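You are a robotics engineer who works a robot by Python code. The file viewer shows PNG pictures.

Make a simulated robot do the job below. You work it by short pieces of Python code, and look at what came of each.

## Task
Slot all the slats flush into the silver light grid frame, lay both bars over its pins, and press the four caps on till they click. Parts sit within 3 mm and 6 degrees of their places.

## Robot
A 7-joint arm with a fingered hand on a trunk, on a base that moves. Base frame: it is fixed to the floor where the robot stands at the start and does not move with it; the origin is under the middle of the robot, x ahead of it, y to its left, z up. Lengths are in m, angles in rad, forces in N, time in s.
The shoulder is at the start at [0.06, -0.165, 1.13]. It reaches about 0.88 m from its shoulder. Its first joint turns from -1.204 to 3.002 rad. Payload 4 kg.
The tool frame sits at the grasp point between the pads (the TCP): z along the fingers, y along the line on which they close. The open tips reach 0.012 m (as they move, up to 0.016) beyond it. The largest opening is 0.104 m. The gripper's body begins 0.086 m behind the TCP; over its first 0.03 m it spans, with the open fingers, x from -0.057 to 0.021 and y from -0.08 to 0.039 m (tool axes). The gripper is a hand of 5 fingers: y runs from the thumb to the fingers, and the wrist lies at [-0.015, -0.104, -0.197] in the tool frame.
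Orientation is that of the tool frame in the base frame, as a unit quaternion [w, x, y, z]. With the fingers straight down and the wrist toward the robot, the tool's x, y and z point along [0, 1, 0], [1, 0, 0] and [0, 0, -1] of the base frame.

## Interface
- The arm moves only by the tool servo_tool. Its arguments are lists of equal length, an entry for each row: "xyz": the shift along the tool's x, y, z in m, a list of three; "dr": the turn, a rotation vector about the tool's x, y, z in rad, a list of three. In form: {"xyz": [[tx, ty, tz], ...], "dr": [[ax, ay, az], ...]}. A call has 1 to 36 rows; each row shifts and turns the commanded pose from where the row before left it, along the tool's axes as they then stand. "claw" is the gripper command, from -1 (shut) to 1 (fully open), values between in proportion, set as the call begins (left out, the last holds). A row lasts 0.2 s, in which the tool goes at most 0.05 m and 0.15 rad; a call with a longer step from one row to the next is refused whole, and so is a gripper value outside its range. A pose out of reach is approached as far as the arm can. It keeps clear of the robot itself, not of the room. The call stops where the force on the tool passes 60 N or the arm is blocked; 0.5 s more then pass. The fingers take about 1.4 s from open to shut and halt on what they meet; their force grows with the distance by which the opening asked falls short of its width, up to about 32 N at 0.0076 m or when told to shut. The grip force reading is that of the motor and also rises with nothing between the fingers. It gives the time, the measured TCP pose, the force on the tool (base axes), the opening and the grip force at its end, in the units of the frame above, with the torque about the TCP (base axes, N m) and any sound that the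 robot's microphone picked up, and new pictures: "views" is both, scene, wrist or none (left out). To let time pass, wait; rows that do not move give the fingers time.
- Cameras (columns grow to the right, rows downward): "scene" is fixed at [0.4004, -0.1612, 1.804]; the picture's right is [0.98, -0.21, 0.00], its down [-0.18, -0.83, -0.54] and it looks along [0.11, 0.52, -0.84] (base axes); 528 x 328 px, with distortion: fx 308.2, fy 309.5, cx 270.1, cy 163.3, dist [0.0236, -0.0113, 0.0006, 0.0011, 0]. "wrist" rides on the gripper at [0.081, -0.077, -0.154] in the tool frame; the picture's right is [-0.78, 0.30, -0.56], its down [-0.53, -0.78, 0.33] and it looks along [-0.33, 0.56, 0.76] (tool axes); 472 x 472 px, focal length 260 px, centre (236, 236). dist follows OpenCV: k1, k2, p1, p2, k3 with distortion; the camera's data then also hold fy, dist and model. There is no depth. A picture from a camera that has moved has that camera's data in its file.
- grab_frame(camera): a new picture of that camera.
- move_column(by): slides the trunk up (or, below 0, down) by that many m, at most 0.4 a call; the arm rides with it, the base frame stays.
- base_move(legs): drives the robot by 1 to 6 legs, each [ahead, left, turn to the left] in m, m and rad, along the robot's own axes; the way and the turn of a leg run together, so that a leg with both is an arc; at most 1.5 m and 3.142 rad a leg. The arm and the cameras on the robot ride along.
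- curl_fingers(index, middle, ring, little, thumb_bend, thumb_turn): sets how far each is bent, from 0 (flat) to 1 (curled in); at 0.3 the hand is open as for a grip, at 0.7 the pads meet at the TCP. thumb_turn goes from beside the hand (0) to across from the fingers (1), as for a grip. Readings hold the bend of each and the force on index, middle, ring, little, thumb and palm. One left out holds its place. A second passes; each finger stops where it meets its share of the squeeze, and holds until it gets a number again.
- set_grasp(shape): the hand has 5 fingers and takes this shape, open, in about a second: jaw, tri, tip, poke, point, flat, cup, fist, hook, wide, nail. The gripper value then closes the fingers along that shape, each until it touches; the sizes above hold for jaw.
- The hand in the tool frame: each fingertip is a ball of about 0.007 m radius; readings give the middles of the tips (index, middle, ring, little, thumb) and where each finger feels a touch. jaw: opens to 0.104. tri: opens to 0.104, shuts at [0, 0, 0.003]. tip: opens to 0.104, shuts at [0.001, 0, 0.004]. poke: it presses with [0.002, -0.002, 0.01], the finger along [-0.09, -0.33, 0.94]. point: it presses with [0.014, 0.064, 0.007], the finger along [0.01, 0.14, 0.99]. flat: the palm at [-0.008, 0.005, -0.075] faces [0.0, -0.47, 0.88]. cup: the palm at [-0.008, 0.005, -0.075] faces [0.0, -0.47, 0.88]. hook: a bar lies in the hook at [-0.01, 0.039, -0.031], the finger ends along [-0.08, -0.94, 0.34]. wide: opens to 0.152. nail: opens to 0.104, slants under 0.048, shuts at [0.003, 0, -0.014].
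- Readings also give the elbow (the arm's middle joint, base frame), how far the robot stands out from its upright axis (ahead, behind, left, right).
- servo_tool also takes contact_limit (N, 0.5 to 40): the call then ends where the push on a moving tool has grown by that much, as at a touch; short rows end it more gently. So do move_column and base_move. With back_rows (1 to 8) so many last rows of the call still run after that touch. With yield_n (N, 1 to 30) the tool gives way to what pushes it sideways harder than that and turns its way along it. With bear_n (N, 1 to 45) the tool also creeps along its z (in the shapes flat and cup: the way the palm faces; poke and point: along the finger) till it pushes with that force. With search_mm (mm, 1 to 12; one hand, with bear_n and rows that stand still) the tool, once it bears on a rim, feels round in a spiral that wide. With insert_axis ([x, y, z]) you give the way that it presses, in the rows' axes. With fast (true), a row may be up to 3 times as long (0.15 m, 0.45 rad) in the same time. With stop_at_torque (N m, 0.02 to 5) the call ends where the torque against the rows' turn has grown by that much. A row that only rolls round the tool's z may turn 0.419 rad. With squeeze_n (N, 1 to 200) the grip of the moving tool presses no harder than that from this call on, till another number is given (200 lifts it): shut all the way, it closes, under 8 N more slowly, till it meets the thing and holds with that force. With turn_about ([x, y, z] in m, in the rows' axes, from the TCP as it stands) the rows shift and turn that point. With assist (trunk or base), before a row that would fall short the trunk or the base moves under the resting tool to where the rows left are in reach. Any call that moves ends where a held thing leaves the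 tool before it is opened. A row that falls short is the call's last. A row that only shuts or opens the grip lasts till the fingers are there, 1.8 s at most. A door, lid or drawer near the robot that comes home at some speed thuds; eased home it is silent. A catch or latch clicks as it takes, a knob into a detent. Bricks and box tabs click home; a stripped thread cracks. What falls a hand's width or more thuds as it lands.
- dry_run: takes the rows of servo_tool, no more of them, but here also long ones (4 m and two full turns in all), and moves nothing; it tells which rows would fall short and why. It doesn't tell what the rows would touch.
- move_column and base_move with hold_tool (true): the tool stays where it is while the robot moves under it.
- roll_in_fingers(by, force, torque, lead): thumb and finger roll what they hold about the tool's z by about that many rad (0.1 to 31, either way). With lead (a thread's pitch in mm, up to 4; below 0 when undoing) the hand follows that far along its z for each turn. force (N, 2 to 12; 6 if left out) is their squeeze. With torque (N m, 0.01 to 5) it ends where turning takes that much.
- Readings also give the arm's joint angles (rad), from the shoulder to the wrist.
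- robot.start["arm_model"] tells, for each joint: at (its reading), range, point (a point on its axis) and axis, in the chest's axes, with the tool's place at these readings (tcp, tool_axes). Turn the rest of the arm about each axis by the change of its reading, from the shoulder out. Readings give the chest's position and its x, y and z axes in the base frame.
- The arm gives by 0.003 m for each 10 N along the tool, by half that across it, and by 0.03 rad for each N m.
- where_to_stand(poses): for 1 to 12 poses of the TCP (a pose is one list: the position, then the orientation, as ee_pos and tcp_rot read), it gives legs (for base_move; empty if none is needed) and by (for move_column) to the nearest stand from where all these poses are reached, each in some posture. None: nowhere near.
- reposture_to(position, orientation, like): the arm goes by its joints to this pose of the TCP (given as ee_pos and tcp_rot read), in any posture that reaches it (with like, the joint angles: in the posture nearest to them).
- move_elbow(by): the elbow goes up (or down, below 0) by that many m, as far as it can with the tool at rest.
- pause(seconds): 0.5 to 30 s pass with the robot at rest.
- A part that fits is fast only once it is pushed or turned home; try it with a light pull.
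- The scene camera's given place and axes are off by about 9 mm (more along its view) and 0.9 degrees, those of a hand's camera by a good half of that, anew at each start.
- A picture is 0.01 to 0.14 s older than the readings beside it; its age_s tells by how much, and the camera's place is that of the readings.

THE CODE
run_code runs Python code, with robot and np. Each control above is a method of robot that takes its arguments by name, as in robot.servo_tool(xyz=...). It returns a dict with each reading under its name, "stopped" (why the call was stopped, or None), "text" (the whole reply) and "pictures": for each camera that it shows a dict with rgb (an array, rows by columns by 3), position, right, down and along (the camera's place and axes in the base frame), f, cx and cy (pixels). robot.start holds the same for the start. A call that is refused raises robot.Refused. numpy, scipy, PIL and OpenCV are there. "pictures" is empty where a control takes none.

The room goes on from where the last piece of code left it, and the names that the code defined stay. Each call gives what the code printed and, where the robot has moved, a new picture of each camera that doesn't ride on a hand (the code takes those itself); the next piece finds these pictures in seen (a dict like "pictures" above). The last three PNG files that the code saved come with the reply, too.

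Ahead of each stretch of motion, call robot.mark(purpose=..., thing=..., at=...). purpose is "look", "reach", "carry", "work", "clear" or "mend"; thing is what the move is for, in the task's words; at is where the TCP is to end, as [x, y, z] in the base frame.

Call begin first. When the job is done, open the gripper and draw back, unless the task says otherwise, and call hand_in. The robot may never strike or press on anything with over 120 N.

Request:
begin()

```text
The code runs in /workdir/runs/start0.
time: 0.0
ee_pos: [0.6454, -0.0803, 1.0931]
tcp_rot: [-0.002, 0.707, 0.707, 0.0]
force: [-0.9, 0.9, -0.6]
wrist_torque: [-0.01, 0.02, 0.0]
grip_width: 0.1034
grip_force: 0.0
shape: jaw
bend: [0.3, 0.3, 0.3, 0.3, 0.3, 0.97]
finger forces: [0.1, 0.0, 0.0, 0.0, 0.0, 0.1]
fingertips: [[0.006, 0.0579, 0.0029], [-0.0111, 0.0597, 0.0041], [-0.0278, 0.0589, -0.0005], [-0.0432, 0.0571, -0.0193], [0.0, -0.0586, 0.0014]]
joint angles: [1.447, 0.438, -0.86, 1.508, 0.85, -1.775, 0.737]
elbow: [0.3726, -0.2934, 1.1041]
trunk travel left (down, up): [-0.625, 0.285]
robot x, y, heading: [-0.0036, -0.0001, 0.004]
stands out: [0.721, 0.24, 0.24, 0.378]
chest position: [0.0034, -0.0018, 1.131]
chest axes: [[1.0, 0.0, -0.0032], [0.0, 1.0, 0.002], [0.0032, -0.002, 1.0]]
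at 0 s; pictures: scene
```

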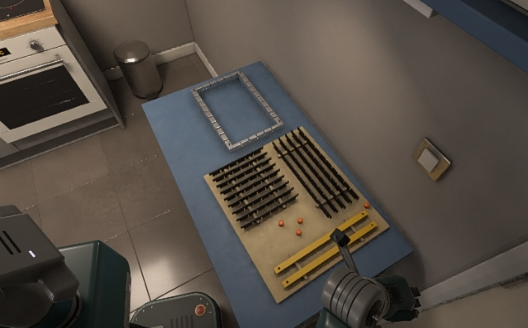

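```python
import numpy as np, cv2, os
from PIL import Image
print(robot.start.keys())
for k,v in robot.start.items():
    if k not in('pictures','text'): print(k, v)
s=robot.grab_frame(camera='scene'); w=robot.grab_frame(camera='wrist')
print(s.keys())
ps=s['pictures']['scene']; pw=w['pictures']['wrist']
for p in (ps,pw):
    print({k:v for k,v in p.items() if k!='rgb'})
Image.fromarray(ps['rgb']).crop((130,40,430,320)).resize((1200,1120),Image.BICUBIC).save('s.png')
Image.fromarray(pw['rgb']).resize((944,944),Image.BICUBIC).save('w.png')
```

```text
dict_keys(['stopped', 'text', 'time', 'ee_pos', 'tcp_rot', 'force', 'wrist_torque', 'grip_width', 'grip_force', 'shape', 'bend', 'finger forces', 'fingertips', 'joint angles', 'elbow', 'trunk travel left (down, up)', 'robot x, y, heading', 'stands out', 'chest position', 'chest axes', 'pictures', 'arm_model'])
stopped None
time 0.0
ee_pos [0.6454, -0.0803, 1.0931]
tcp_rot [-0.002, 0.707, 0.707, 0.0]
force [-0.9, 0.9, -0.6]
wrist_torque [-0.01, 0.02, 0.0]
grip_width 0.1034
grip_force 0.0
shape jaw
bend [0.3, 0.3, 0.3, 0.3, 0.3, 0.97]
finger forces [0.1, 0.0, 0.0, 0.0, 0.0, 0.1]
fingertips [[0.006, 0.0579, 0.0029], [-0.0111, 0.0597, 0.0041], [-0.0278, 0.0589, -0.0005], [-0.0432, 0.0571, -0.0193], [0.0, -0.0586, 0.0014]]
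joint angles [1.447, 0.438, -0.86, 1.508, 0.85, -1.775, 0.737]
elbow [0.3726, -0.2934, 1.1041]
trunk travel left (down, up) [-0.625, 0.285]
robot x, y, heading [-0.0036, -0.0001, 0.004]
stands out [0.721, 0.24, 0.24, 0.378]
chest position [0.0034, -0.0018, 1.131]
chest axes [[1.0, 0.0, -0.0032], [0.0, 1.0, 0.002], [0.0032, -0.002, 1.0]]
arm_model {'at': [1.44688, 0.43843, -0.8608, 1.50779, 0.85032, -1.77517, 0.7367], 'range': [[-1.15192, 2.96706], [-0.40143, 2.56563], [-2.56563, 2.56563], [0.03491, 2.51327], [-2.86234, 2.86234], [-2.00713, 2.00713], [-3.00197, 3.00197]], 'point': [[0.0564, -0.0928, 0.0003], [0.0564, -0.1628, 0.0004], [0.148, -0.2061, -0.0106], [0.3699, -0.2935, -0.0243], [0.4338, -0.2353, 0.0342], [0.5326, -0.0917, 0.1645], [0.5659, -0.0918, 0.1207]], 'axis': [[0.0, -1.0, 0.002], [-0.1205, -0.0019, -0.9927], [0.8988, -0.4248, -0.1082], [-0.1834, -0.5886, 0.7873], [0.454, 0.6597, 0.599], [0.5343, -0.7395, 0.4095], [0.6061, -0.0025, -0.7954]], 'slides': [False, False, False, False, False, False, False], 'tcp': [0.6381, -0.0773, -0.0322], 'tool_axes': [[0.0001, 1.0, -0.003], [1.0, -0.0001, 0.0054], [0.0054, -0.003, -1.0]]}
dict_keys(['stopped', 'text', 'taken', 'pictures'])
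{'position': array([ 0.4004, -0.1612,  1.804 ]), 'right': array([ 0.9782, -0.2077,  0.    ]), 'down': array([-0.1754, -0.8259, -0.5359]), 'along': array([ 0.1113,  0.5242, -0.8443]), 'f': 308.2, 'cx': 270.1, 'cy': 163.3, 'fy': 309.5, 'dist': array([ 0.0236, -0.0113,  0.0006,  0.0011,  0.    ]), 'model': 'radial', 'age_s': 0.047}
{'position': array([ 0.5668, -0.0019,  1.2476]), 'right': array([ 0.296 , -0.7767,  0.556 ]), 'down': array([-0.7776, -0.5339, -0.332 ]), 'along': array([ 0.5547, -0.3341, -0.762 ]), 'f': 260.1, 'cx': 236.0, 'cy': 236.0, 'age_s': 0.042}
at 0 s; pictures: s.png, w.png
```

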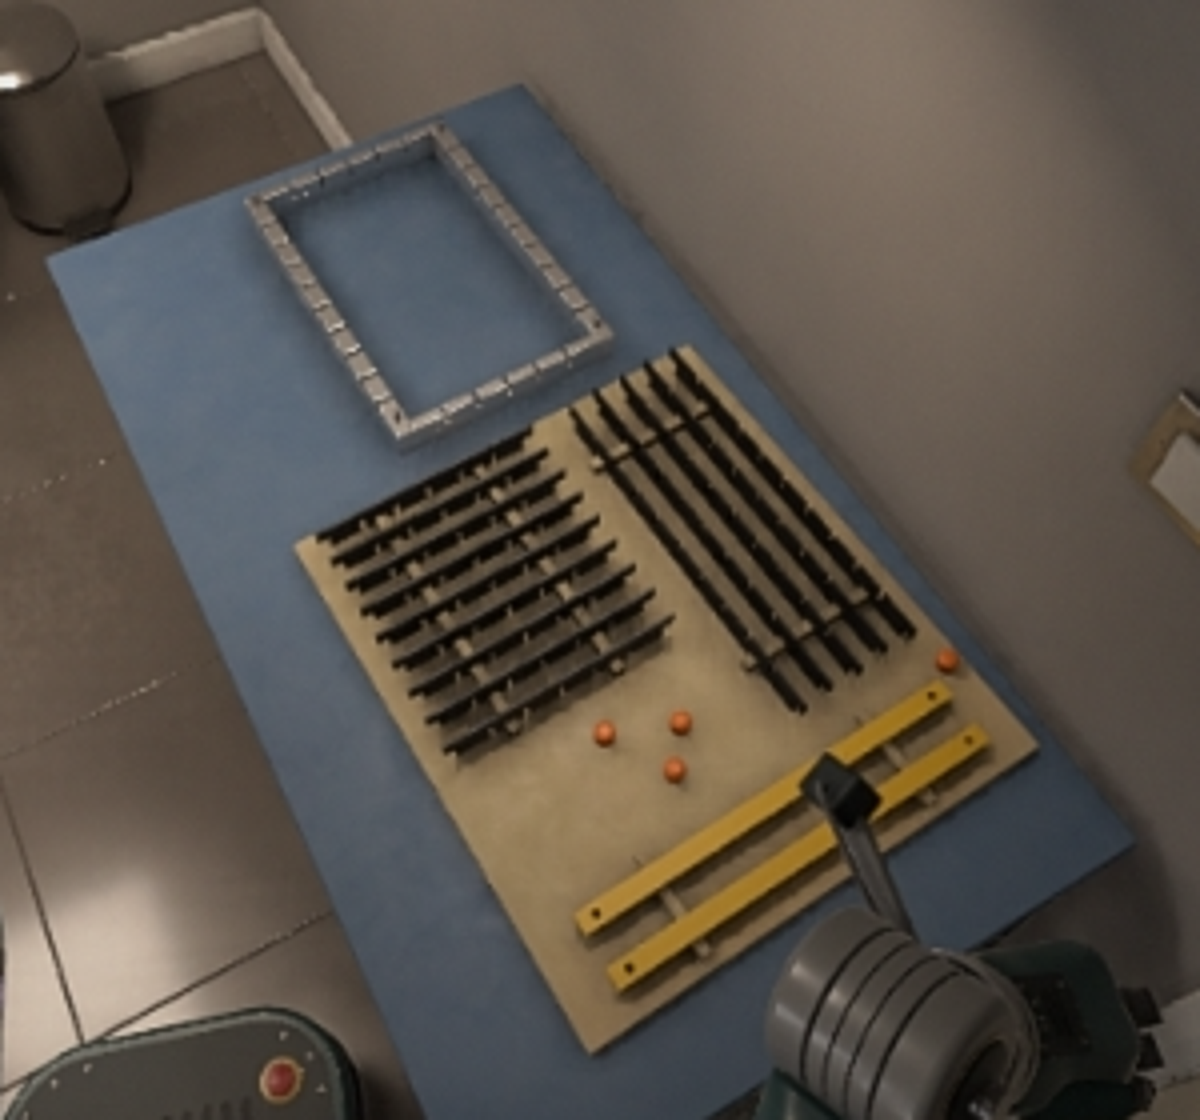

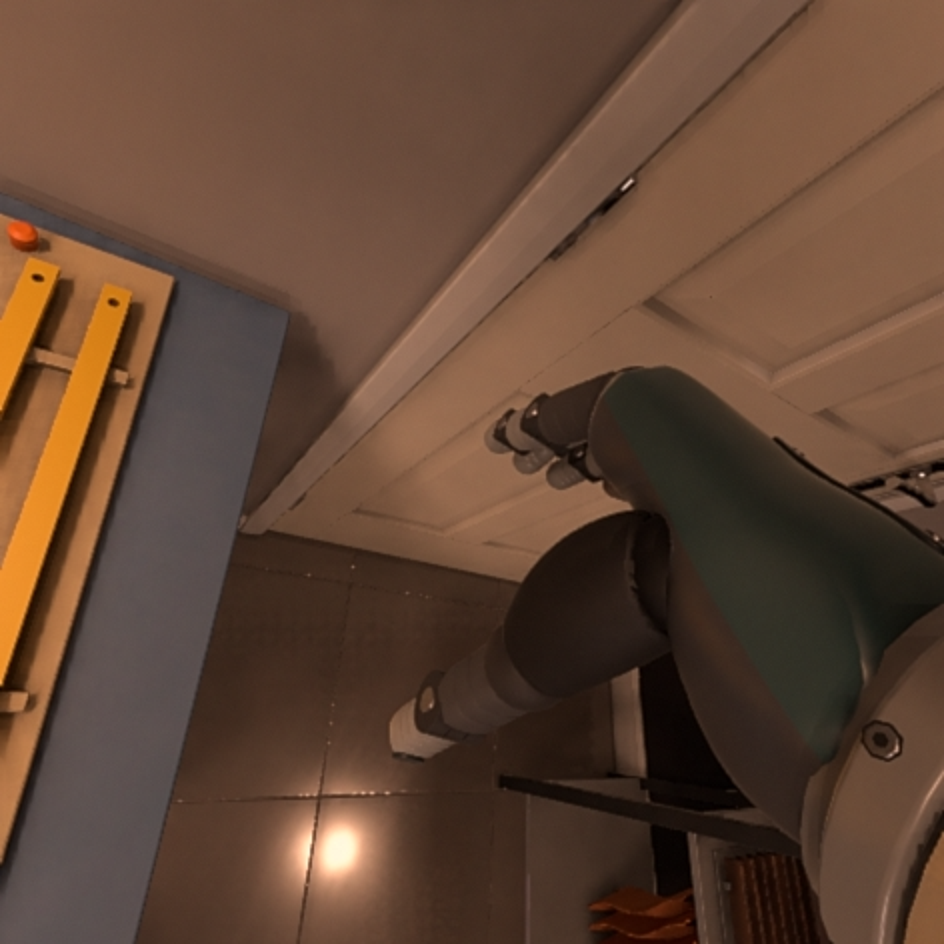

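```python
from scipy.spatial.transform import Rotation as Rot
from scipy.optimize import least_squares
def avg_frame(cam,n=8):
    fs=[robot.grab_frame(camera=cam)['pictures'][cam] for _ in range(n)]
    p=dict(fs[-1]); p['rgb']=np.mean([f['rgb'].astype(float) for f in fs],0)
    return p
def camR(p): return np.array([p['right'],p['down'],p['along']]).T
def Kd(p):
    K=np.array([[p['f'],0,p['cx']],[0,p.get('fy',p['f']),p['cy']],[0,0,1.]])
    return K,np.array(p.get('dist',np.zeros(5)),float)
def ray(p,uv):
    K,d=Kd(p); uv=np.array(uv,float).reshape(-1,1,2)
    n=cv2.undistortPoints(uv,K,d).reshape(-1,2)
    v=np.c_[n,np.ones(len(n))]@camR(p).T
    return v/np.linalg.norm(v,axis=1,keepdims=True)
def onz(p,uv,z):
    v=ray(p,uv); o=np.array(p['position'])
    return o+v*((z-o[2])/v[:,2:3])
def proj(p,X):
    X=np.array(X,float).reshape(-1,3); K,d=Kd(p)
    c=(X-p['position'])@camR(p)
    return cv2.projectPoints(c,np.zeros(3),np.zeros(3),K,d)[0].reshape(-1,2)
def tri(obs):
    A=np.zeros((3,3));b=np.zeros(3)
    for p,uv in obs:
        v=ray(p,uv)[0];M=np.eye(3)-np.outer(v,v);A+=M;b+=M@p['position']
    X=np.linalg.solve(A,b)
    return X,[np.round(proj(p,X)[0]-uv,1) for p,uv in obs]
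def zoom(p,box,sc,name,gain=1.0,gamma=1.0):
    x0,y0,x1,y1=box
    im=np.clip(p['rgb'][y0:y1,x0:x1].astype(float)*gain,0,255)
    im=(255*(im/255)**gamma).astype(np.uint8)
    im=cv2.resize(im,None,fx=sc,fy=sc,interpolation=cv2.INTER_CUBIC)
    Image.fromarray(im).save(name); return im
S0=avg_frame('scene',12); W0=avg_frame('wrist',8)
f4=lambda x,y:(130+(x+.5)/4-.5,40+(y+.5)/4-.5)
f2=lambda x,y:((x+.5)/2-.5,(y+.5)/2-.5)
for n,a,b in [('hole1',(932,695),(38,277)),('hole2',(968,740),(113,302)),('board',(1039,747),(175,277)),('table',(1136,843),(289,312)),('cap',(947,660),(22,235))]:
    print(n,tri([(S0,f4(*a)),(W0,f2(*b))]))
zoom(S0,(180,60,300,160),9,'a.png',gamma=0.8)
zoom(S0,(195,115,370,240),7,'b.png',gamma=0.7)
```

```text
hole1 (array([0.77563403, 0.17252948, 0.86830215]), [array([-1. , -0.7]), array([3.7, 0.5])])
hole2 (array([0.7949725 , 0.13529081, 0.85811159]), [array([-0.9, -1.3]), array([3.7, 1.6])])
board (array([0.86103322, 0.1270187 , 0.83278847]), [array([-0.8, -1.7]), array([3.5, 2.4])])
table (array([0.92086953, 0.04510827, 0.80402524]), [array([-0.2, -2.4]), array([2.3, 3.5])])
cap (array([0.80422193, 0.20420244, 0.85537329]), [array([-1.1, -0.7]), array([3.9, 0.5])])
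at 0 s; pictures: a.png, b.png
```

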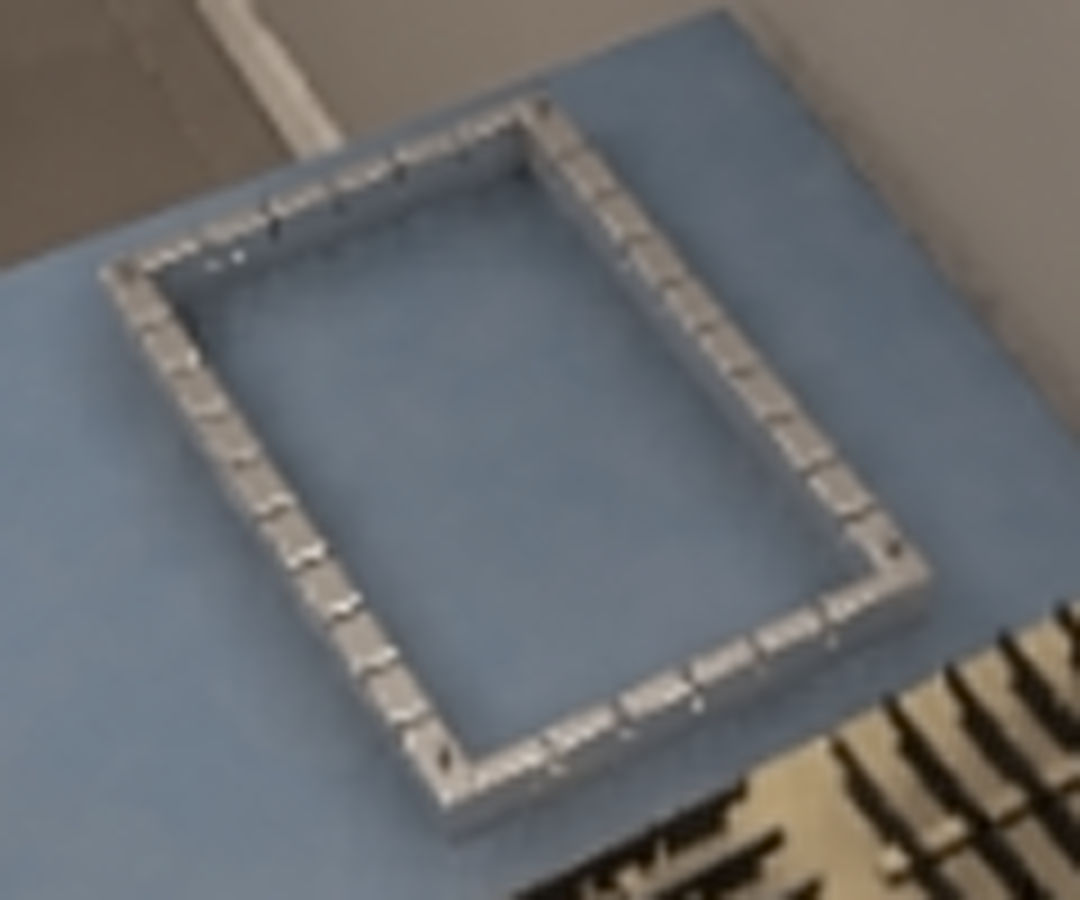

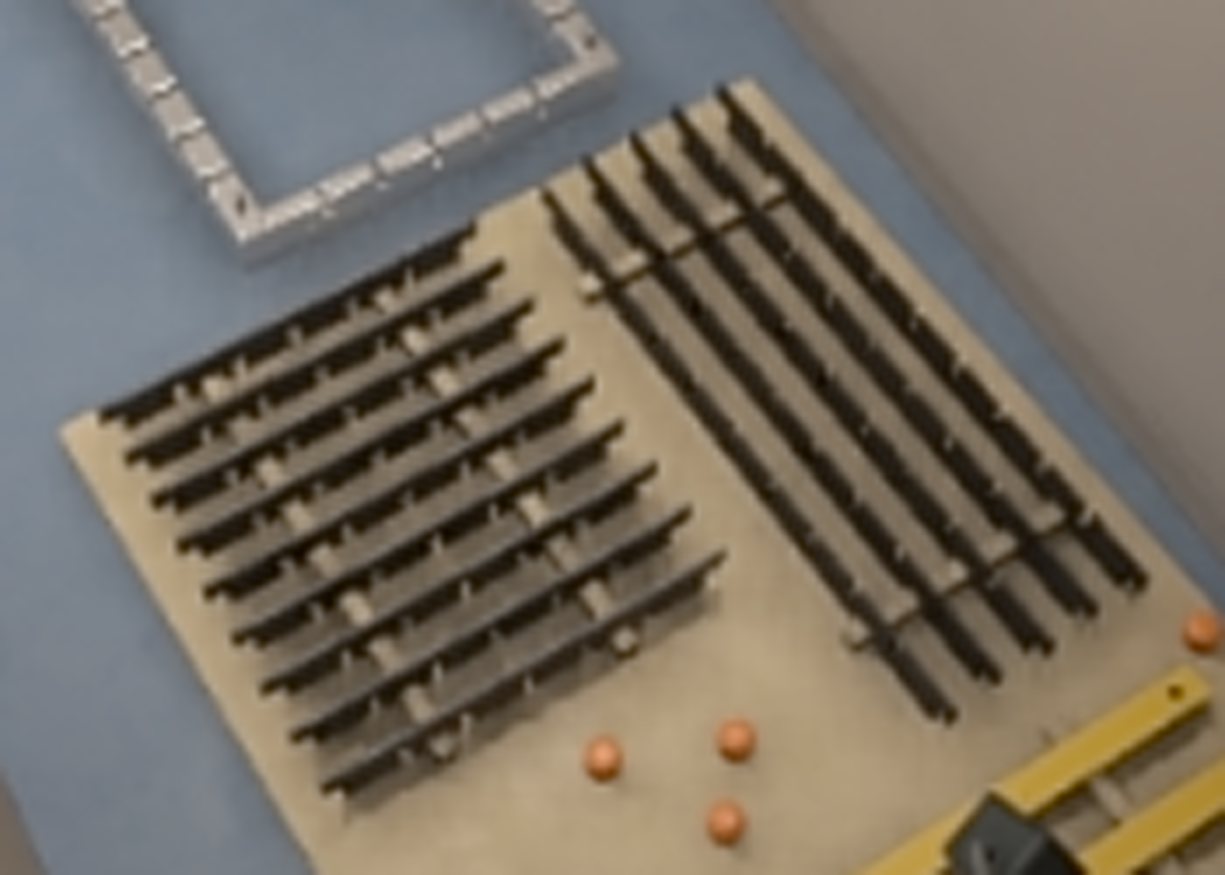

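```python
def ortho(p,z,x0,x1,y0,y1,res=0.001,ang=0,org=(0,0),grid=0.05,gamma=0.75,name=None):
    # image: up = +x', left = +y'
    xs=np.arange(x1,x0,-res); ys=np.arange(y1,y0,-res)
    Y,X=np.meshgrid(ys,xs); c,s=np.cos(ang),np.sin(ang)
    P=np.c_[org[0]+c*X.ravel()-s*Y.ravel(),org[1]+s*X.ravel()+c*Y.ravel(),np.full(X.size,z)]
    C=(P-p['position'])@camR(p); K,d=Kd(p)
    xn=C[:,0]/C[:,2]; yn=C[:,1]/C[:,2]; r2=xn*xn+yn*yn
    k=1+d[0]*r2+d[1]*r2*r2
    xd=xn*k+2*d[2]*xn*yn+d[3]*(r2+2*xn*xn); yd=yn*k+d[2]*(r2+2*yn*yn)+2*d[3]*xn*yn
    u=(K[0,0]*xd+K[0,2]); v=(K[1,1]*yd+K[1,2]); u[C[:,2]<0.01]=-9
    im=cv2.remap(p['rgb'].astype(np.float32),u.reshape(X.shape).astype(np.float32),v.reshape(X.shape).astype(np.float32),cv2.INTER_CUBIC)
    im=(255*(np.clip(im,0,255)/255)**gamma).astype(np.uint8).copy()
    if grid:
        for g in np.arange(np.ceil(x0/grid)*grid,x1,grid):
            r=int(round((x1-g)/res)); cv2.line(im,(0,r),(12,r),(0,255,0),1); cv2.putText(im,'%.3f'%g,(14,r+4),0,0.4,(0,255,0),1)
            for h in np.arange(np.ceil(y0/grid)*grid,y1,grid):
                cv2.circle(im,(int(round((y1-h)/res)),r),1,(0,255,0),-1)
        for g in np.arange(np.ceil(y0/grid)*grid,y1,grid):
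            r=int(round((y1-g)/res)); cv2.line(im,(r,0),(r,12),(0,255,0),1); cv2.putText(im,'%.3f'%g,(r-18,24),0,0.4,(0,255,0),1)
    if name: Image.fromarray(im).save(name)
    return im
_=ortho(S0,0.85,0.2,1.0,-0.1,1.15,name='a.png')
```

```text
at 0 s; pictures: a.png
```

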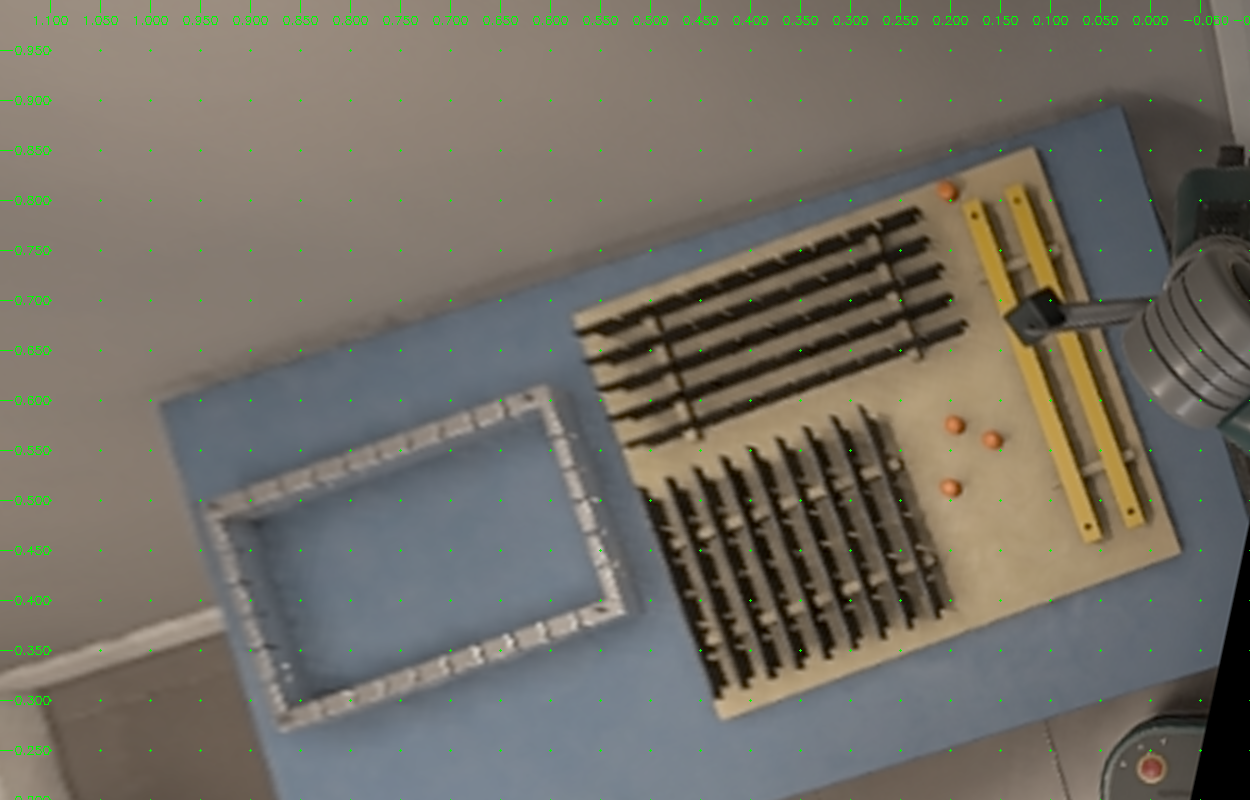

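```python
import time
for z in (0.80,0.82,0.84):
    P=onz(S0,[f4(48,259),f4(425,1115),f4(524,84),f4(1136,843)],z); print(z,np.round(P,3).tolist())
    a=P[0]-P[1]; b=P[2]-P[3]; print(np.degrees(np.arctan2(a[1],a[0]))-90,np.degrees(np.arctan2(b[1],b[0]))-90,np.linalg.norm(b),np.linalg.norm(P[0]-P[2]))
AM=robot.start['arm_model']; q0=np.array(AM['at']); RNG=np.array(AM['range']); PT=np.array(AM['point']); AX=np.array(AM['axis']); AX/=np.linalg.norm(AX,axis=1,keepdims=True)
print(np.array(AM['tool_axes']))
R0t=Rot.from_matrix(np.array(AM['tool_axes']).T).as_matrix(); T0t=np.array(AM['tcp'])
def rv(v): return cv2.Rodrigues(np.array(v,float))[0]
def fk(q):
    R=np.eye(3);t=np.zeros(3);pts=[];axs=[]
    for i in range(7):
        pts.append(R@PT[i]+t);axs.append(R@AX[i])
        Ri=rv(AX[i]*(q[i]-q0[i])); ti=PT[i]-Ri@PT[i]
        t=R@ti+t; R=R@Ri
    return R@T0t+t,R@R0t,np.array(pts),np.array(axs)
def ik(p,R,q=None,it=60):
    q=q0.copy() if q is None else q.copy(); mid=RNG.mean(1); half=(RNG[:,1]-RNG[:,0])/2
    for k in range(it):
        t,Rc,pts,axs=fk(q)
        e=np.r_[p-t,0.3*cv2.Rodrigues(R@Rc.T)[0].ravel()]
        J=np.r_[np.cross(axs,t-pts).T,0.3*axs.T]
        Ji=J.T@np.linalg.inv(J@J.T+1e-4*np.eye(6))
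        g=-((q-mid)/half)**3*0.15
        dq=Ji@e+(np.eye(7)-Ji@J)@g*(k<it-8)
        dq*=min(1,0.4/np.abs(dq).max()); q=np.clip(q+dq,RNG[:,0],RNG[:,1])
    return q,np.linalg.norm(e),pts
def Rz(a): c,s=np.cos(a),np.sin(a); return np.array([[c,-s,0],[s,c,0],[0,0,1.]])
RD=np.array([[0,1,0],[1,0,0],[0,0,-1.]]).T
def Rtool(yaw): return Rz(yaw)@RD
def quat(R): x,y,z,w=Rot.from_matrix(R).as_quat(); return [w,x,y,z]
def qR(q): return Rot.from_quat([q[1],q[2],q[3],q[0]]).as_matrix()
A0=np.radians(19)
def uv2(u,v,z): return Rz(A0)@np.array([u,v,z])
H=np.pi/2
poses={'Lp1':(0.70,0.14,0),'Lp5':(0.82,0.14,0),'Lf1':(0.59,0.55,0),'Lf5':(0.73,0.55,0),'Sp1':(0.538,0.07,H),'Sp9':(0.538,0.32,H),'Sf1':(0.66,0.41,H),'Sf9':(0.66,0.69,H)}
pl=[list(uv2(u,v,0.86))+quat(Rtool(A0+y)) for u,v,y in poses.values()]
r=robot.where_to_stand(poses=[[float(x) for x in p] for p in pl]); print(r)
```

```text
0.8 [[0.046, 0.876, 0.8], [0.324, -0.038, 0.8], [0.61, 1.049, 0.8], [0.92, 0.039, 0.8]]
16.909656809092766 17.040144725456386 1.057355731610093 0.5899365228260348
0.82 [[0.053, 0.856, 0.82], [0.326, -0.041, 0.82], [0.606, 1.025, 0.82], [0.91, 0.035, 0.82]]
16.909656809092766 17.040144725456386 1.0362928684306094 0.5781847992637632
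0.84 [[0.06, 0.835, 0.84], [0.327, -0.043, 0.84], [0.602, 1.001, 0.84], [0.899, 0.031, 0.84]]
16.909656809092766 17.0401447254564 1.0152300052511252 0.5664330757014915
[[ 1.0e-04  1.0e+00 -3.0e-03]
 [ 1.0e+00 -1.0e-04  5.4e-03]
 [ 5.4e-03 -3.0e-03 -1.0e+00]]
{'stopped': None, 'text': 'legs: [[-0.075, 0.45, 0.0], [0.0, 0.0, 1.047]]\nby: 0.0', 'legs': [[-0.075, 0.45, 0.0], [0.0, 0.0, 1.047]], 'by': 0.0, 'pictures': {}}
at 0 s; pictures: scene
```

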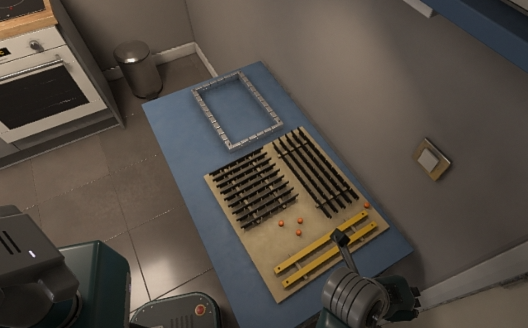

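```python
A17=np.radians(17)
print(np.round(onz(S0,[f4(20,1105),f4(60,1045),f4(270,1010),f4(330,1035),f4(358,1100),f4(280,1080)],0.25),3))
def evalstand(u,v,hd,h,plist,it=35):
    c=Rz(A17)@np.array([u,v,h]); Rb=Rz(A17+hd); out=[]
    for (P,R) in plist:
        q,e,pts=ik(Rb.T@(P-c),Rb.T@R,it=it)
        m=np.minimum(q-RNG[:,0],RNG[:,1]-q)
        out.append((e,m.min(),m.argmin(),q[3],pts[3][2]+h))
    return np.array(out)
PL=[(uv2(u,v,0.855),Rtool(A0+y)) for u,v,y in poses.values()]
res=[]
t0=time.time()
for hd,u in [(0,0.04),(20,0.0),(40,-0.015),(60,-0.01),(80,0.02)]:
    for v in (0.25,0.35,0.45,0.55):
        for h in (1.13,1.25):
            o=evalstand(u,v,np.radians(hd),h,PL)
            res.append((hd,v,h,o[:,0].max(),o[:,1].min(),o[:,3].min(),o[:,4].min()))
for r in res: print(np.round(r,3))
print(time.time()-t0)
```

```text
[[-0.164  0.135  0.25 ]
 [-0.12   0.189  0.25 ]
 [ 0.12   0.176  0.25 ]
 [ 0.187  0.134  0.25 ]
 [ 0.21   0.06   0.25 ]
 [ 0.126  0.099  0.25 ]]
code4:27: RuntimeWarning: divide by zero encountered in scalar divide
  dq*=min(1,0.4/np.abs(dq).max()); q=np.clip(q+dq,RNG[:,0],RNG[:,1])
[0.    0.25  1.13  0.272 0.    0.035 0.988]
[0.    0.25  1.25  0.231 0.    0.035 1.048]
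[0.    0.35  1.13  0.194 0.031 0.435 0.989]
[0.    0.35  1.25  0.196 0.    0.298 1.045]
[0.    0.45  1.13  0.    0.093 0.514 0.998]
[0.    0.45  1.25  0.068 0.042 0.245 1.027]
[0.    0.55  1.13  0.002 0.086 0.121 0.996]
[0.    0.55  1.25  0.049 0.    0.035 1.025]
[20.     0.25   1.13   0.101  0.     0.035  0.994]
[20.     0.25   1.25   0.138  0.     0.035  1.064]
[20.     0.35   1.13   0.025  0.     0.035  1.005]
[20.     0.35   1.25   0.05   0.294  0.435  1.044]
[20.     0.45   1.13   0.     0.376  0.743  1.001]
[20.     0.45   1.25   0.     0.353  0.388  1.039]
[2.000e+01 5.500e-01 1.130e+00 1.000e-03 8.600e-02 1.210e-01 1.007e+00]
[20.     0.55   1.25   0.042  0.373  0.435  1.055]
[4.000e+01 2.500e-01 1.130e+00 4.200e-02 0.000e+00 3.500e-02 1.008e+00]
[4.000e+01 2.500e-01 1.250e+00 7.600e-02 1.100e-02 4.600e-02 1.057e+00]
[40.     0.35   1.13   0.     0.33   0.726  1.01 ]
[40.     0.35   1.25   0.     0.24   0.349  1.055]
[40.     0.45   1.13   0.     0.407  0.828  1.008]
[40.     0.45   1.25   0.     0.12   0.543  1.08 ]
[40.     0.55   1.13   0.     0.129  0.164  1.01 ]
[40.     0.55   1.25   0.056  0.     0.158  1.081]
[60.     0.25   1.13   0.     0.166  0.678  1.025]
[60.     0.25   1.25   0.     0.108  0.143  1.078]
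[60.     0.35   1.13   0.     0.108  1.112  1.016]
[60.     0.35   1.25   0.     0.134  0.917  1.089]
[60.     0.45   1.13   0.     0.158  0.848  1.037]
[60.     0.45   1.25   0.     0.097  0.576  1.107]
[6.000e+01 5.500e-01 1.130e+00 7.000e-03 0.000e+00 3.500e-02 1.083e+00]
[60.     0.55   1.25   0.076  0.     0.09   1.131]
[80.     0.25   1.13   0.103  0.     1.15   1.04 ]
[8.00e+01 2.50e-01 1.25e+00 4.40e-02 0.00e+00 9.61e-01 1.11e+00]
[80.     0.35   1.13   0.136  0.     1.163  1.108]
[8.000e+01 3.500e-01 1.250e+00 3.300e-02 0.000e+00 9.800e-01 1.187e+00]
[80.     0.45   1.13   0.158  0.     0.831  1.07 ]
[8.000e+01 4.500e-01 1.250e+00 7.100e-02 0.000e+00 5.500e-01 1.156e+00]
[8.000e+01 5.500e-01 1.130e+00 1.210e-01 0.000e+00 6.800e-02 1.065e+00]
[8.000e+01 5.500e-01 1.250e+00 9.200e-02 0.000e+00 3.500e-02 1.188e+00]
2.2126657962799072
at 0 s; pictures: none, as the robot has not moved
```

```python
np.set_printoptions(suppress=True,linewidth=170,precision=4)
import warnings; warnings.filterwarnings('ignore')
d=np.radians
extra={'B2+':(0.634,-0.145,H),'B2-':(0.634,-0.145,-H),'Bf_far':(0.77,0.55,0),'Bf_near':(0.55,0.55,0),'capw':(0.83,-0.075,d(-35)),'capfar':(0.77,0.72,d(40)),'capnear':(0.55,0.38,d(20)),'Send':(0.76,0.69,d(60))}
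PL2=[(uv2(u,v,0.855),Rtool(A0+y)) for u,v,y in extra.values()]
print(list(poses)+list(extra))
for hd in (35,45,55):
    for v in (0.30,0.35,0.40):
        for h in (1.13,1.18):
            o=evalstand(0.03,v,d(hd),h,PL+PL2,it=50)
            print(hd,v,h,' '.join(('%.2f/%d'%(m,j+1) if e<0.002 else ' X%.2f'%e) for e,m,j,_,_ in o),'elb %.2f'%o[:8,4].min())
```

```text
['Lp1', 'Lp5', 'Lf1', 'Lf5', 'Sp1', 'Sp9', 'Sf1', 'Sf9', 'B2+', 'B2-', 'Bf_far', 'Bf_near', 'capw', 'capfar', 'capnear', 'Send']
35 0.3 1.13 0.67/4 0.97/6 0.27/6 0.54/6 0.57/5 0.49/4 0.78/6 0.55/2 0.29/6 0.69/6 0.64/6 0.20/6 0.91/4  X0.05 0.27/4  X0.03 elb 1.01
35 0.3 1.18 0.72/4 1.06/6 0.32/6 0.62/6 0.51/5 0.54/4 0.85/6 0.50/4 0.21/4 0.75/6 0.73/6 0.23/6 0.84/4  X0.06 0.32/4  X0.04 elb 1.02
35 0.35 1.13 0.71/4 1.04/6 0.27/6 0.53/6 0.57/2 0.49/4 0.78/6 0.74/2  X0.07 0.72/2 0.61/6 0.20/6 0.75/4 0.15/4 0.20/4 0.46/4 elb 1.01
35 0.35 1.18 0.76/4 1.14/6 0.31/6 0.60/6 0.52/5 0.54/4 0.85/6 0.70/2  X0.04 0.80/2 0.69/6 0.23/6 0.67/4  X0.01 0.26/4 0.29/4 elb 1.02
35 0.4 1.13 0.73/2 1.12/6 0.29/6 0.54/6 0.55/2 0.51/4 0.78/6 0.81/6  X0.16 0.72/2 0.61/6 0.21/6 0.51/4 0.68/2 0.16/4 0.77/4 elb 1.01
35 0.4 1.18 0.80/2 1.11/4 0.33/6 0.60/6 0.55/5 0.56/4 0.84/6 0.86/2  X0.17 0.80/2 0.68/6 0.25/6 0.38/4 0.61/4 0.22/4 0.69/4 elb 1.02
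45 0.3 1.13 0.63/4 0.99/2 0.25/6 0.51/6 0.36/2 0.43/4 0.87/6 0.84/6 0.13/6 0.55/2 0.59/6 0.18/6 0.92/2  X0.00 0.18/4 0.43/4 elb 1.02
45 0.3 1.18 0.68/4 1.06/2 0.30/6 0.58/6 0.40/2 0.48/4 0.94/6 0.80/4  X0.03 0.64/2 0.67/6 0.21/6 0.88/4  X0.01 0.24/4 0.23/4 elb 1.03
45 0.35 1.13 0.58/2 0.90/2 0.26/6 0.51/6 0.32/2 0.44/4 0.91/4 0.83/6  X0.08 0.56/2 0.59/6 0.19/6 0.78/4 0.67/4 0.13/4 0.77/4 elb 1.01
45 0.35 1.18 0.67/2 0.97/2 0.31/6 0.58/6 0.35/2 0.49/4 0.96/4 0.89/6  X0.11 0.65/2 0.66/6 0.23/6 0.70/4 0.58/4 0.19/4 0.69/4 elb 1.03
45 0.4 1.13 0.52/2 0.85/2 0.30/6 0.54/6 0.30/2 0.47/4 0.83/5 0.83/6  X0.16 0.58/2 0.61/6 0.21/6 0.52/4 0.92/6 0.10/4 0.93/6 elb 1.00
45 0.4 1.18 0.62/2 0.92/2 0.35/6 0.61/6 0.32/2 0.52/4 0.88/5 0.89/6  X0.17 0.68/2 0.68/6 0.26/6 0.39/4 0.86/4 0.16/4 0.91/4 elb 1.03
55 0.3 1.13 0.46/2 0.72/2 0.25/6 0.51/6 0.12/2 0.40/4 0.84/5 0.85/6  X0.01 0.42/2 0.58/6 0.18/6 0.74/2 0.61/4 0.12/4 0.74/4 elb 1.01
55 0.3 1.18 0.56/2 0.79/2 0.31/6 0.58/6 0.14/2 0.45/4 0.87/5 0.92/6  X0.02 0.54/2 0.66/6 0.22/6 0.83/2 0.51/4 0.18/4 0.65/4 elb 1.04
55 0.35 1.13 0.40/2 0.68/2 0.29/6 0.54/6 0.09/2 0.42/4 0.66/5 0.86/6  X0.09 0.42/2 0.60/6 0.20/6 0.75/4 0.90/4 0.07/4 0.95/6 elb 1.01
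55 0.35 1.18 0.51/2 0.75/2 0.35/6 0.61/6 0.11/2 0.47/4 0.60/5 0.93/6  X0.06 0.54/2 0.68/6 0.26/6 0.67/4 0.83/4 0.14/4 0.90/4 elb 1.04
55 0.4 1.13 0.37/2 0.67/2 0.35/4 0.59/6 0.09/2 0.33/2 0.60/5 0.87/6  X0.12 0.41/2 0.65/6 0.24/4 0.41/3 0.91/6 0.06/4 0.95/6 elb 1.01
55 0.4 1.18 0.47/2 0.74/2 0.40/4 0.67/6 0.10/2 0.40/2 0.50/5 0.95/6  X0.08 0.50/3 0.73/6 0.29/4 0.16/5 1.00/6 0.13/4 1.04/6 elb 1.04
at 0 s; pictures: none, as the robot has not moved
```

```python
def arcleg(dx,dy,th):
    if abs(th)<1e-6: return [dx,dy,0.]
    V=np.array([[np.sin(th),-(1-np.cos(th))],[1-np.cos(th),np.sin(th)]])/th
    a=np.linalg.solve(V,[dx,dy]); return [float(a[0]),float(a[1]),float(th)]
LAST=robot.start
def show(r,keys=('time','stopped','ee_pos','tcp_rot','force','wrist_torque','grip_width','grip_force')):
    print(' | '.join('%s %s'%(k,r.get(k)) for k in keys))
VIEWS={}
def snap(name,n=6):
    p=avg_frame('wrist',n); p['r']={k:v for k,v in LAST.items() if k not in('pictures','text')}; VIEWS[name]=p; return p
def save(p,name,sc=2,gamma=0.8):
    return zoom(p,(0,0,p['rgb'].shape[1],p['rgb'].shape[0]),sc,name,gamma=gamma)
W0['r']={k:v for k,v in robot.start.items() if k not in('pictures','text')}; VIEWS['w0']=W0
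STAND=np.array([-0.0985,0.357,d(59)])
robot.mark(purpose='reach',thing='slats and frame (drive to the stand)',at=[0.55,0.43,1.09])
LAST=robot.base_move(legs=[arcleg(STAND[0]/2,STAND[1]/2,STAND[2]/2)])
print(LAST['text'])
p=snap('w1'); save(p,'w.png'); print({k:v for k,v in p.items() if k not in('rgb','r')})
```

```text
time: 2.3
ee_pos: [0.5523, 0.4228, 1.0941]
tcp_rot: [-0.001, 0.505, 0.863, 0.0]
force: [0.1, 0.7, 0.5]
wrist_torque: [-0.03, 0.01, 0.03]
grip_width: 0.1034
grip_force: 0.0
shape: jaw
bend: [0.3, 0.3, 0.3, 0.3, 0.3, 0.97]
finger forces: [0.0, 0.0, 0.0, 0.1, 0.1, 0.1]
fingertips: [[0.006, 0.0579, 0.0029], [-0.0111, 0.0597, 0.0041], [-0.0278, 0.0589, -0.0005], [-0.0432, 0.0571, -0.0193], [0.0, -0.0586, 0.0014]]
joint angles: [1.445, 0.438, -0.86, 1.508, 0.85, -1.775, 0.737]
elbow: [0.4234, 0.1022, 1.1012]
trunk travel left (down, up): [-0.625, 0.285]
robot x, y, heading: [-0.0492, 0.178, 0.511]
stands out: [0.721, 0.24, 0.24, 0.378]
chest position: [-0.0452, 0.1773, 1.1304]
chest axes: [[0.871, 0.4912, -0.0032], [-0.4912, 0.871, 0.0017], [0.0036, 0.0001, 1.0]]
{'position': array([0.4463, 0.4564, 1.2459]), 'right': array([ 0.6405, -0.53  ,  0.5557]), 'down': array([-0.4137, -0.8478, -0.3317]), 'along': array([ 0.647 , -0.0174, -0.7623]), 'f': 260.1, 'cx': 236.0, 'cy': 236.0, 'age_s': 0.016}
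at 2 s; pictures: scene, w.png
```

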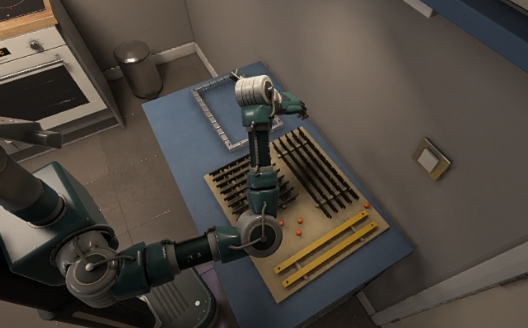

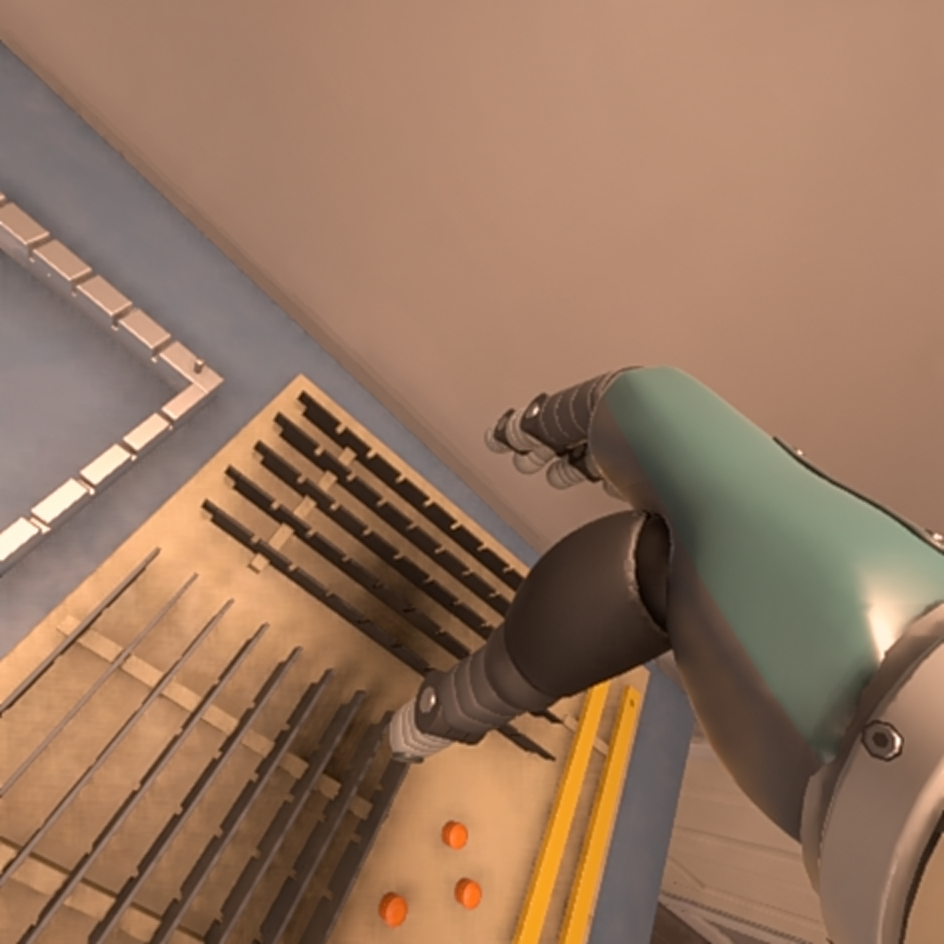

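```python
b=np.array(LAST['robot x, y, heading']); dd=Rz(-b[2])[:2,:2]@(STAND[:2]-b[:2])
robot.mark(purpose='reach',thing='slats and frame (drive to the stand)',at=[0.30,0.87,1.09])
LAST=robot.base_move(legs=[arcleg(dd[0],dd[1],STAND[2]-b[2])])
print(LAST['text'])
p=snap('w2'); save(p,'w.png')
zoom(VIEWS['w1'],(0,80,200,330),5,'a.png',gamma=0.7);
```

```text
time: 4.6
ee_pos: [0.302, 0.8645, 1.0936]
tcp_rot: [0.0, 0.265, 0.964, 0.0]
force: [0.1, -0.7, 1.1]
wrist_torque: [-0.01, 0.01, 0.0]
grip_width: 0.1034
grip_force: 0.0
shape: jaw
bend: [0.3, 0.3, 0.3, 0.3, 0.3, 0.97]
finger forces: [0.0, 0.0, 0.1, 0.0, 0.1, 0.0]
fingertips: [[0.006, 0.0579, 0.0029], [-0.0111, 0.0597, 0.0041], [-0.0278, 0.0589, -0.0005], [-0.0432, 0.0571, -0.0193], [0.0, -0.0586, 0.0014]]
joint angles: [1.445, 0.438, -0.86, 1.508, 0.85, -1.775, 0.737]
elbow: [0.3501, 0.5227, 1.1037]
trunk travel left (down, up): [-0.625, 0.285]
robot x, y, heading: [-0.0972, 0.3524, 1.037]
stands out: [0.721, 0.24, 0.24, 0.378]
chest position: [-0.093, 0.3546, 1.1309]
chest axes: [[0.5109, 0.8596, -0.0033], [-0.8596, 0.5109, 0.0017], [0.0032, 0.002, 1.0]]
at 5 s; pictures: scene, w.png, a.png
```

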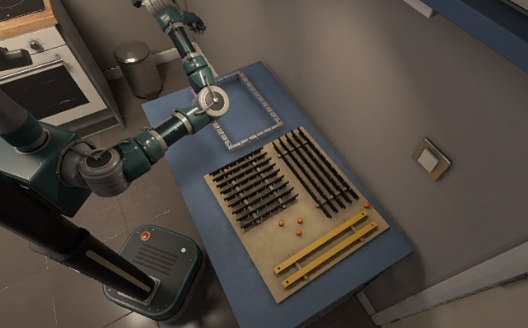

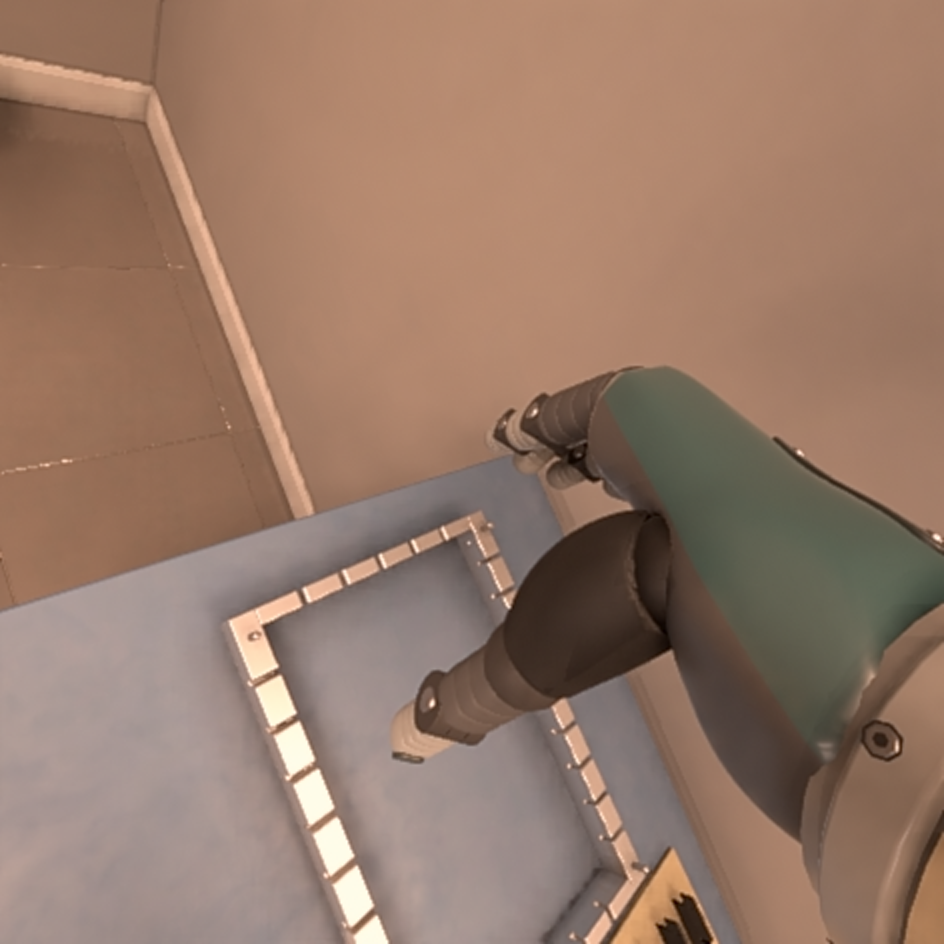

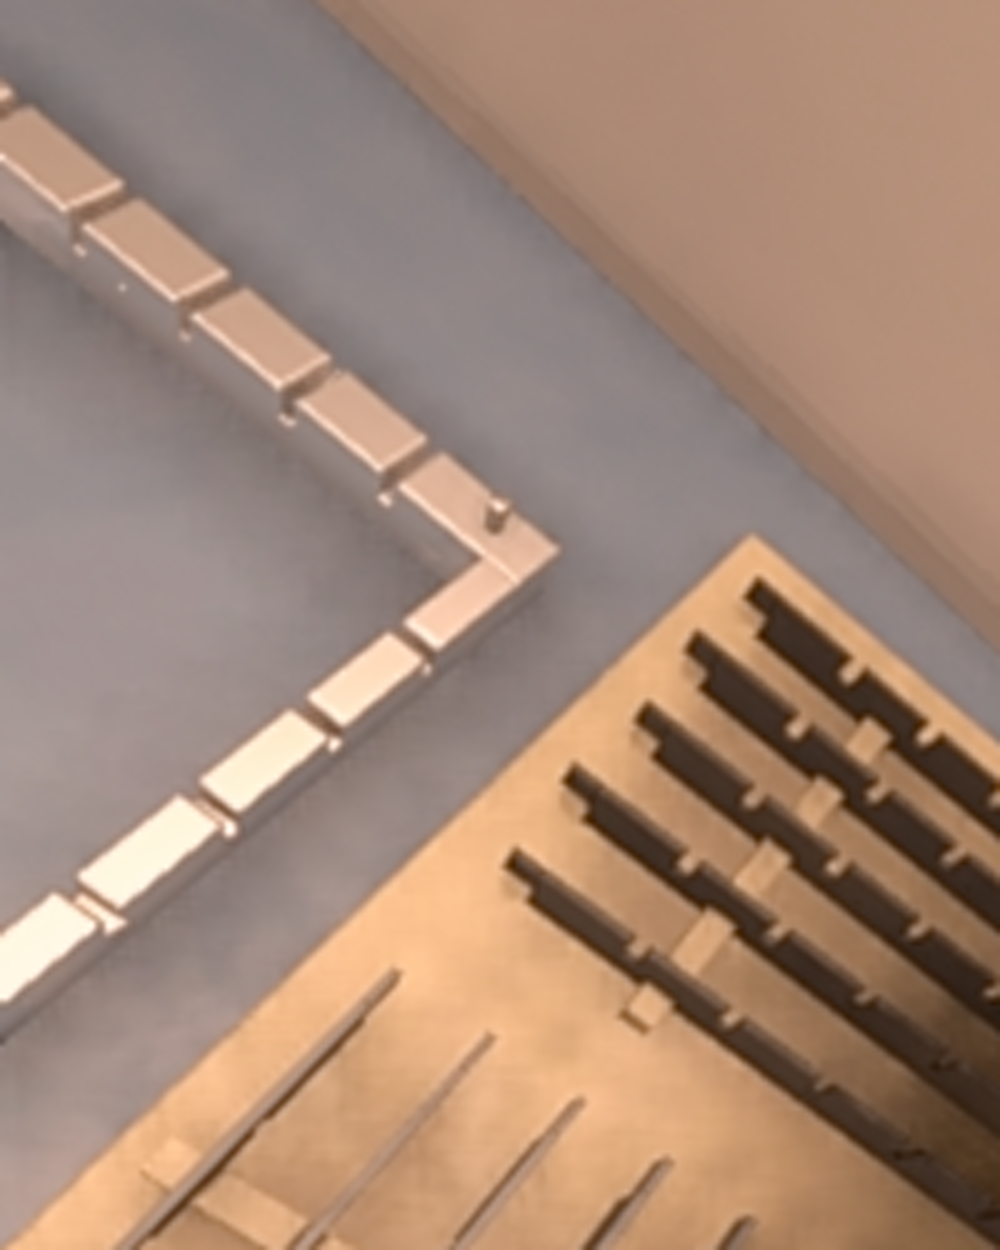

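```python
from scipy.spatial.transform import Slerp
from scipy.interpolate import CubicSpline, PchipInterpolator
def lg(R): return Rot.from_matrix(R).as_rotvec()
def meas(r=None):
    r=r or LAST; return np.array(r['ee_pos']),qR(r['tcp_rot'])
CMD=[np.array([0.302,0.8645,1.0938]),meas()[1]]
LOG=[]
def rows_from(poses,start=None):
    p,R=start or CMD; xyz=[];dr=[]
    for P,Q in poses:
        xyz.append([float(x) for x in R.T@(P-p)]); dr.append([float(x) for x in lg(R.T@Q)]); p,R=P,Q
    return xyz,dr
def path(way,v=0.04,w=0.12,start=None,nmin=1,ease=True):
    """way: list of (p,R); smooth curve through them, eased at both ends"""
    p0,R0=start or CMD; Ps=np.array([p0]+[a for a,_ in way]); Rs=[R0]+[b for _,b in way]
    seg=[max(np.linalg.norm(Ps[i+1]-Ps[i])/v,np.linalg.norm(lg(Rs[i].T@Rs[i+1]))/w,1e-3) for i in range(len(way))]
    s=np.r_[0,np.cumsum(seg)]; f=PchipInterpolator(s,Ps); g=PchipInterpolator(s,np.array([lg(R@R0.T) for R in Rs]))
    n=max(nmin,int(np.ceil(s[-1]))+(1 if ease and s[-1]>1.5 else 0))
    while True:
        wt=np.ones(n)
        if ease and n>=3: wt[0]=0.55; wt[-1]=0.45
        t=np.cumsum(wt)/wt.sum()*s[-1]
        ps=[(f(x),rv(g(x))@R0) for x in t]
        xyz,dr=rows_from(ps,(p0,R0))
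        if np.linalg.norm(xyz,axis=1).max()<0.0495 and np.linalg.norm(dr,axis=1).max()<0.148: return ps
        n+=1
def run(ps,quiet=False,**kw):
    global LAST,CMD
    xyz,dr=rows_from(ps)
    LAST=robot.servo_tool(xyz=xyz,dr=dr,**kw)
    mp,mR=meas(); CMD=[np.array(ps[-1][0]),np.array(ps[-1][1])]
    ep=mp-CMD[0]; er=lg(mR@CMD[1].T)
    LOG.append((CMD[0].copy(),CMD[1].copy(),{k:v for k,v in LAST.items() if k!='pictures'}))
    if not quiet: print('t',LAST['time'],'stop',LAST['stopped'],'ee',mp,'err mm',np.round(ep*1e3,1),'rot mrad',np.round(er*1e3,0),'F',LAST['force'],'T',LAST['wrist_torque'],'w',LAST['grip_width'],'gf',LAST['grip_force'],LAST.get('sound',''))
    return LAST
def go(*way,v=0.04,w=0.12,nmin=1,hold=0,**kw):
    ps=path(list(way),v,w,nmin=nmin); ps+= [ps[-1]]*hold
    return run(ps,**kw)
def claw(wd): return float(np.clip(wd/0.104*2-1,-1,1))
def mark(purpose,thing,at): robot.mark(purpose=purpose,thing=thing,at=[round(float(x),4) for x in at])
_snap=snap
def snap(name,n=6):
    p=_snap(name,n); p['cmd']=(CMD[0].copy(),CMD[1].copy()); return p
a=[robot.grab_frame(camera='wrist')['pictures']['wrist'] for _ in range(2)]
print(a[0]['position'],a[1]['position'],a[0]['along'],a[1]['along'])
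P=np.array([0.375,0.745,0.985])
mark('look','frame, on the way to the first long slat',P)
r=go((P,Rtool(d(42))),claw=claw(0.014),nmin=7)
print(r['text'])
p=snap('w3'); save(p,'w.png');
```

```text
[0.1929 0.8409 1.2472] [0.1929 0.8409 1.2472] [ 0.569   0.307  -0.7629] [ 0.569   0.307  -0.7629]
t 7.1 stop None ee [0.3734 0.7444 0.9833] err mm [-1.6 -0.6 -1.7] rot mrad [ 3.  1. -1.] F [-0.4, 0.4, 1.0] T [-0.01, 0.01, -0.02] w 0.0141 gf 0.1 
time: 7.1
ee_pos: [0.3734, 0.7444, 0.9833]
tcp_rot: [-0.001, 0.407, 0.913, 0.001]
force: [-0.4, 0.4, 1.0]
wrist_torque: [-0.01, 0.01, -0.02]
grip_width: 0.0141
grip_force: 0.1
shape: jaw
bend: [0.65, 0.65, 0.64, 0.64, 0.65, 1.0]
finger forces: [0.0, 0.0, 0.0, 0.0, 0.1, 0.1]
fingertips: [[0.0057, 0.0143, 0.0037], [-0.0104, 0.0134, 0.0048], [-0.0267, 0.0147, 0.0005], [-0.0429, 0.017, -0.0128], [0.0006, -0.0149, 0.003]]
joint angles: [1.105, 0.803, -0.789, 1.908, 0.763, -1.777, 1.007]
elbow: [0.3921, 0.3953, 1.0328]
joints allow a turn about the tool's z of: [2.269, -3.665]
trunk travel left (down, up): [-0.625, 0.285]
robot x, y, heading: [-0.0973, 0.3526, 1.037]
stands out: [0.629, 0.24, 0.24, 0.483]
chest position: [-0.093, 0.354, 1.1298]
chest axes: [[0.5109, 0.8596, -0.0026], [-0.8596, 0.5109, 0.0028], [0.0037, 0.0008, 1.0]]
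at 7 s; pictures: scene, w.png
```

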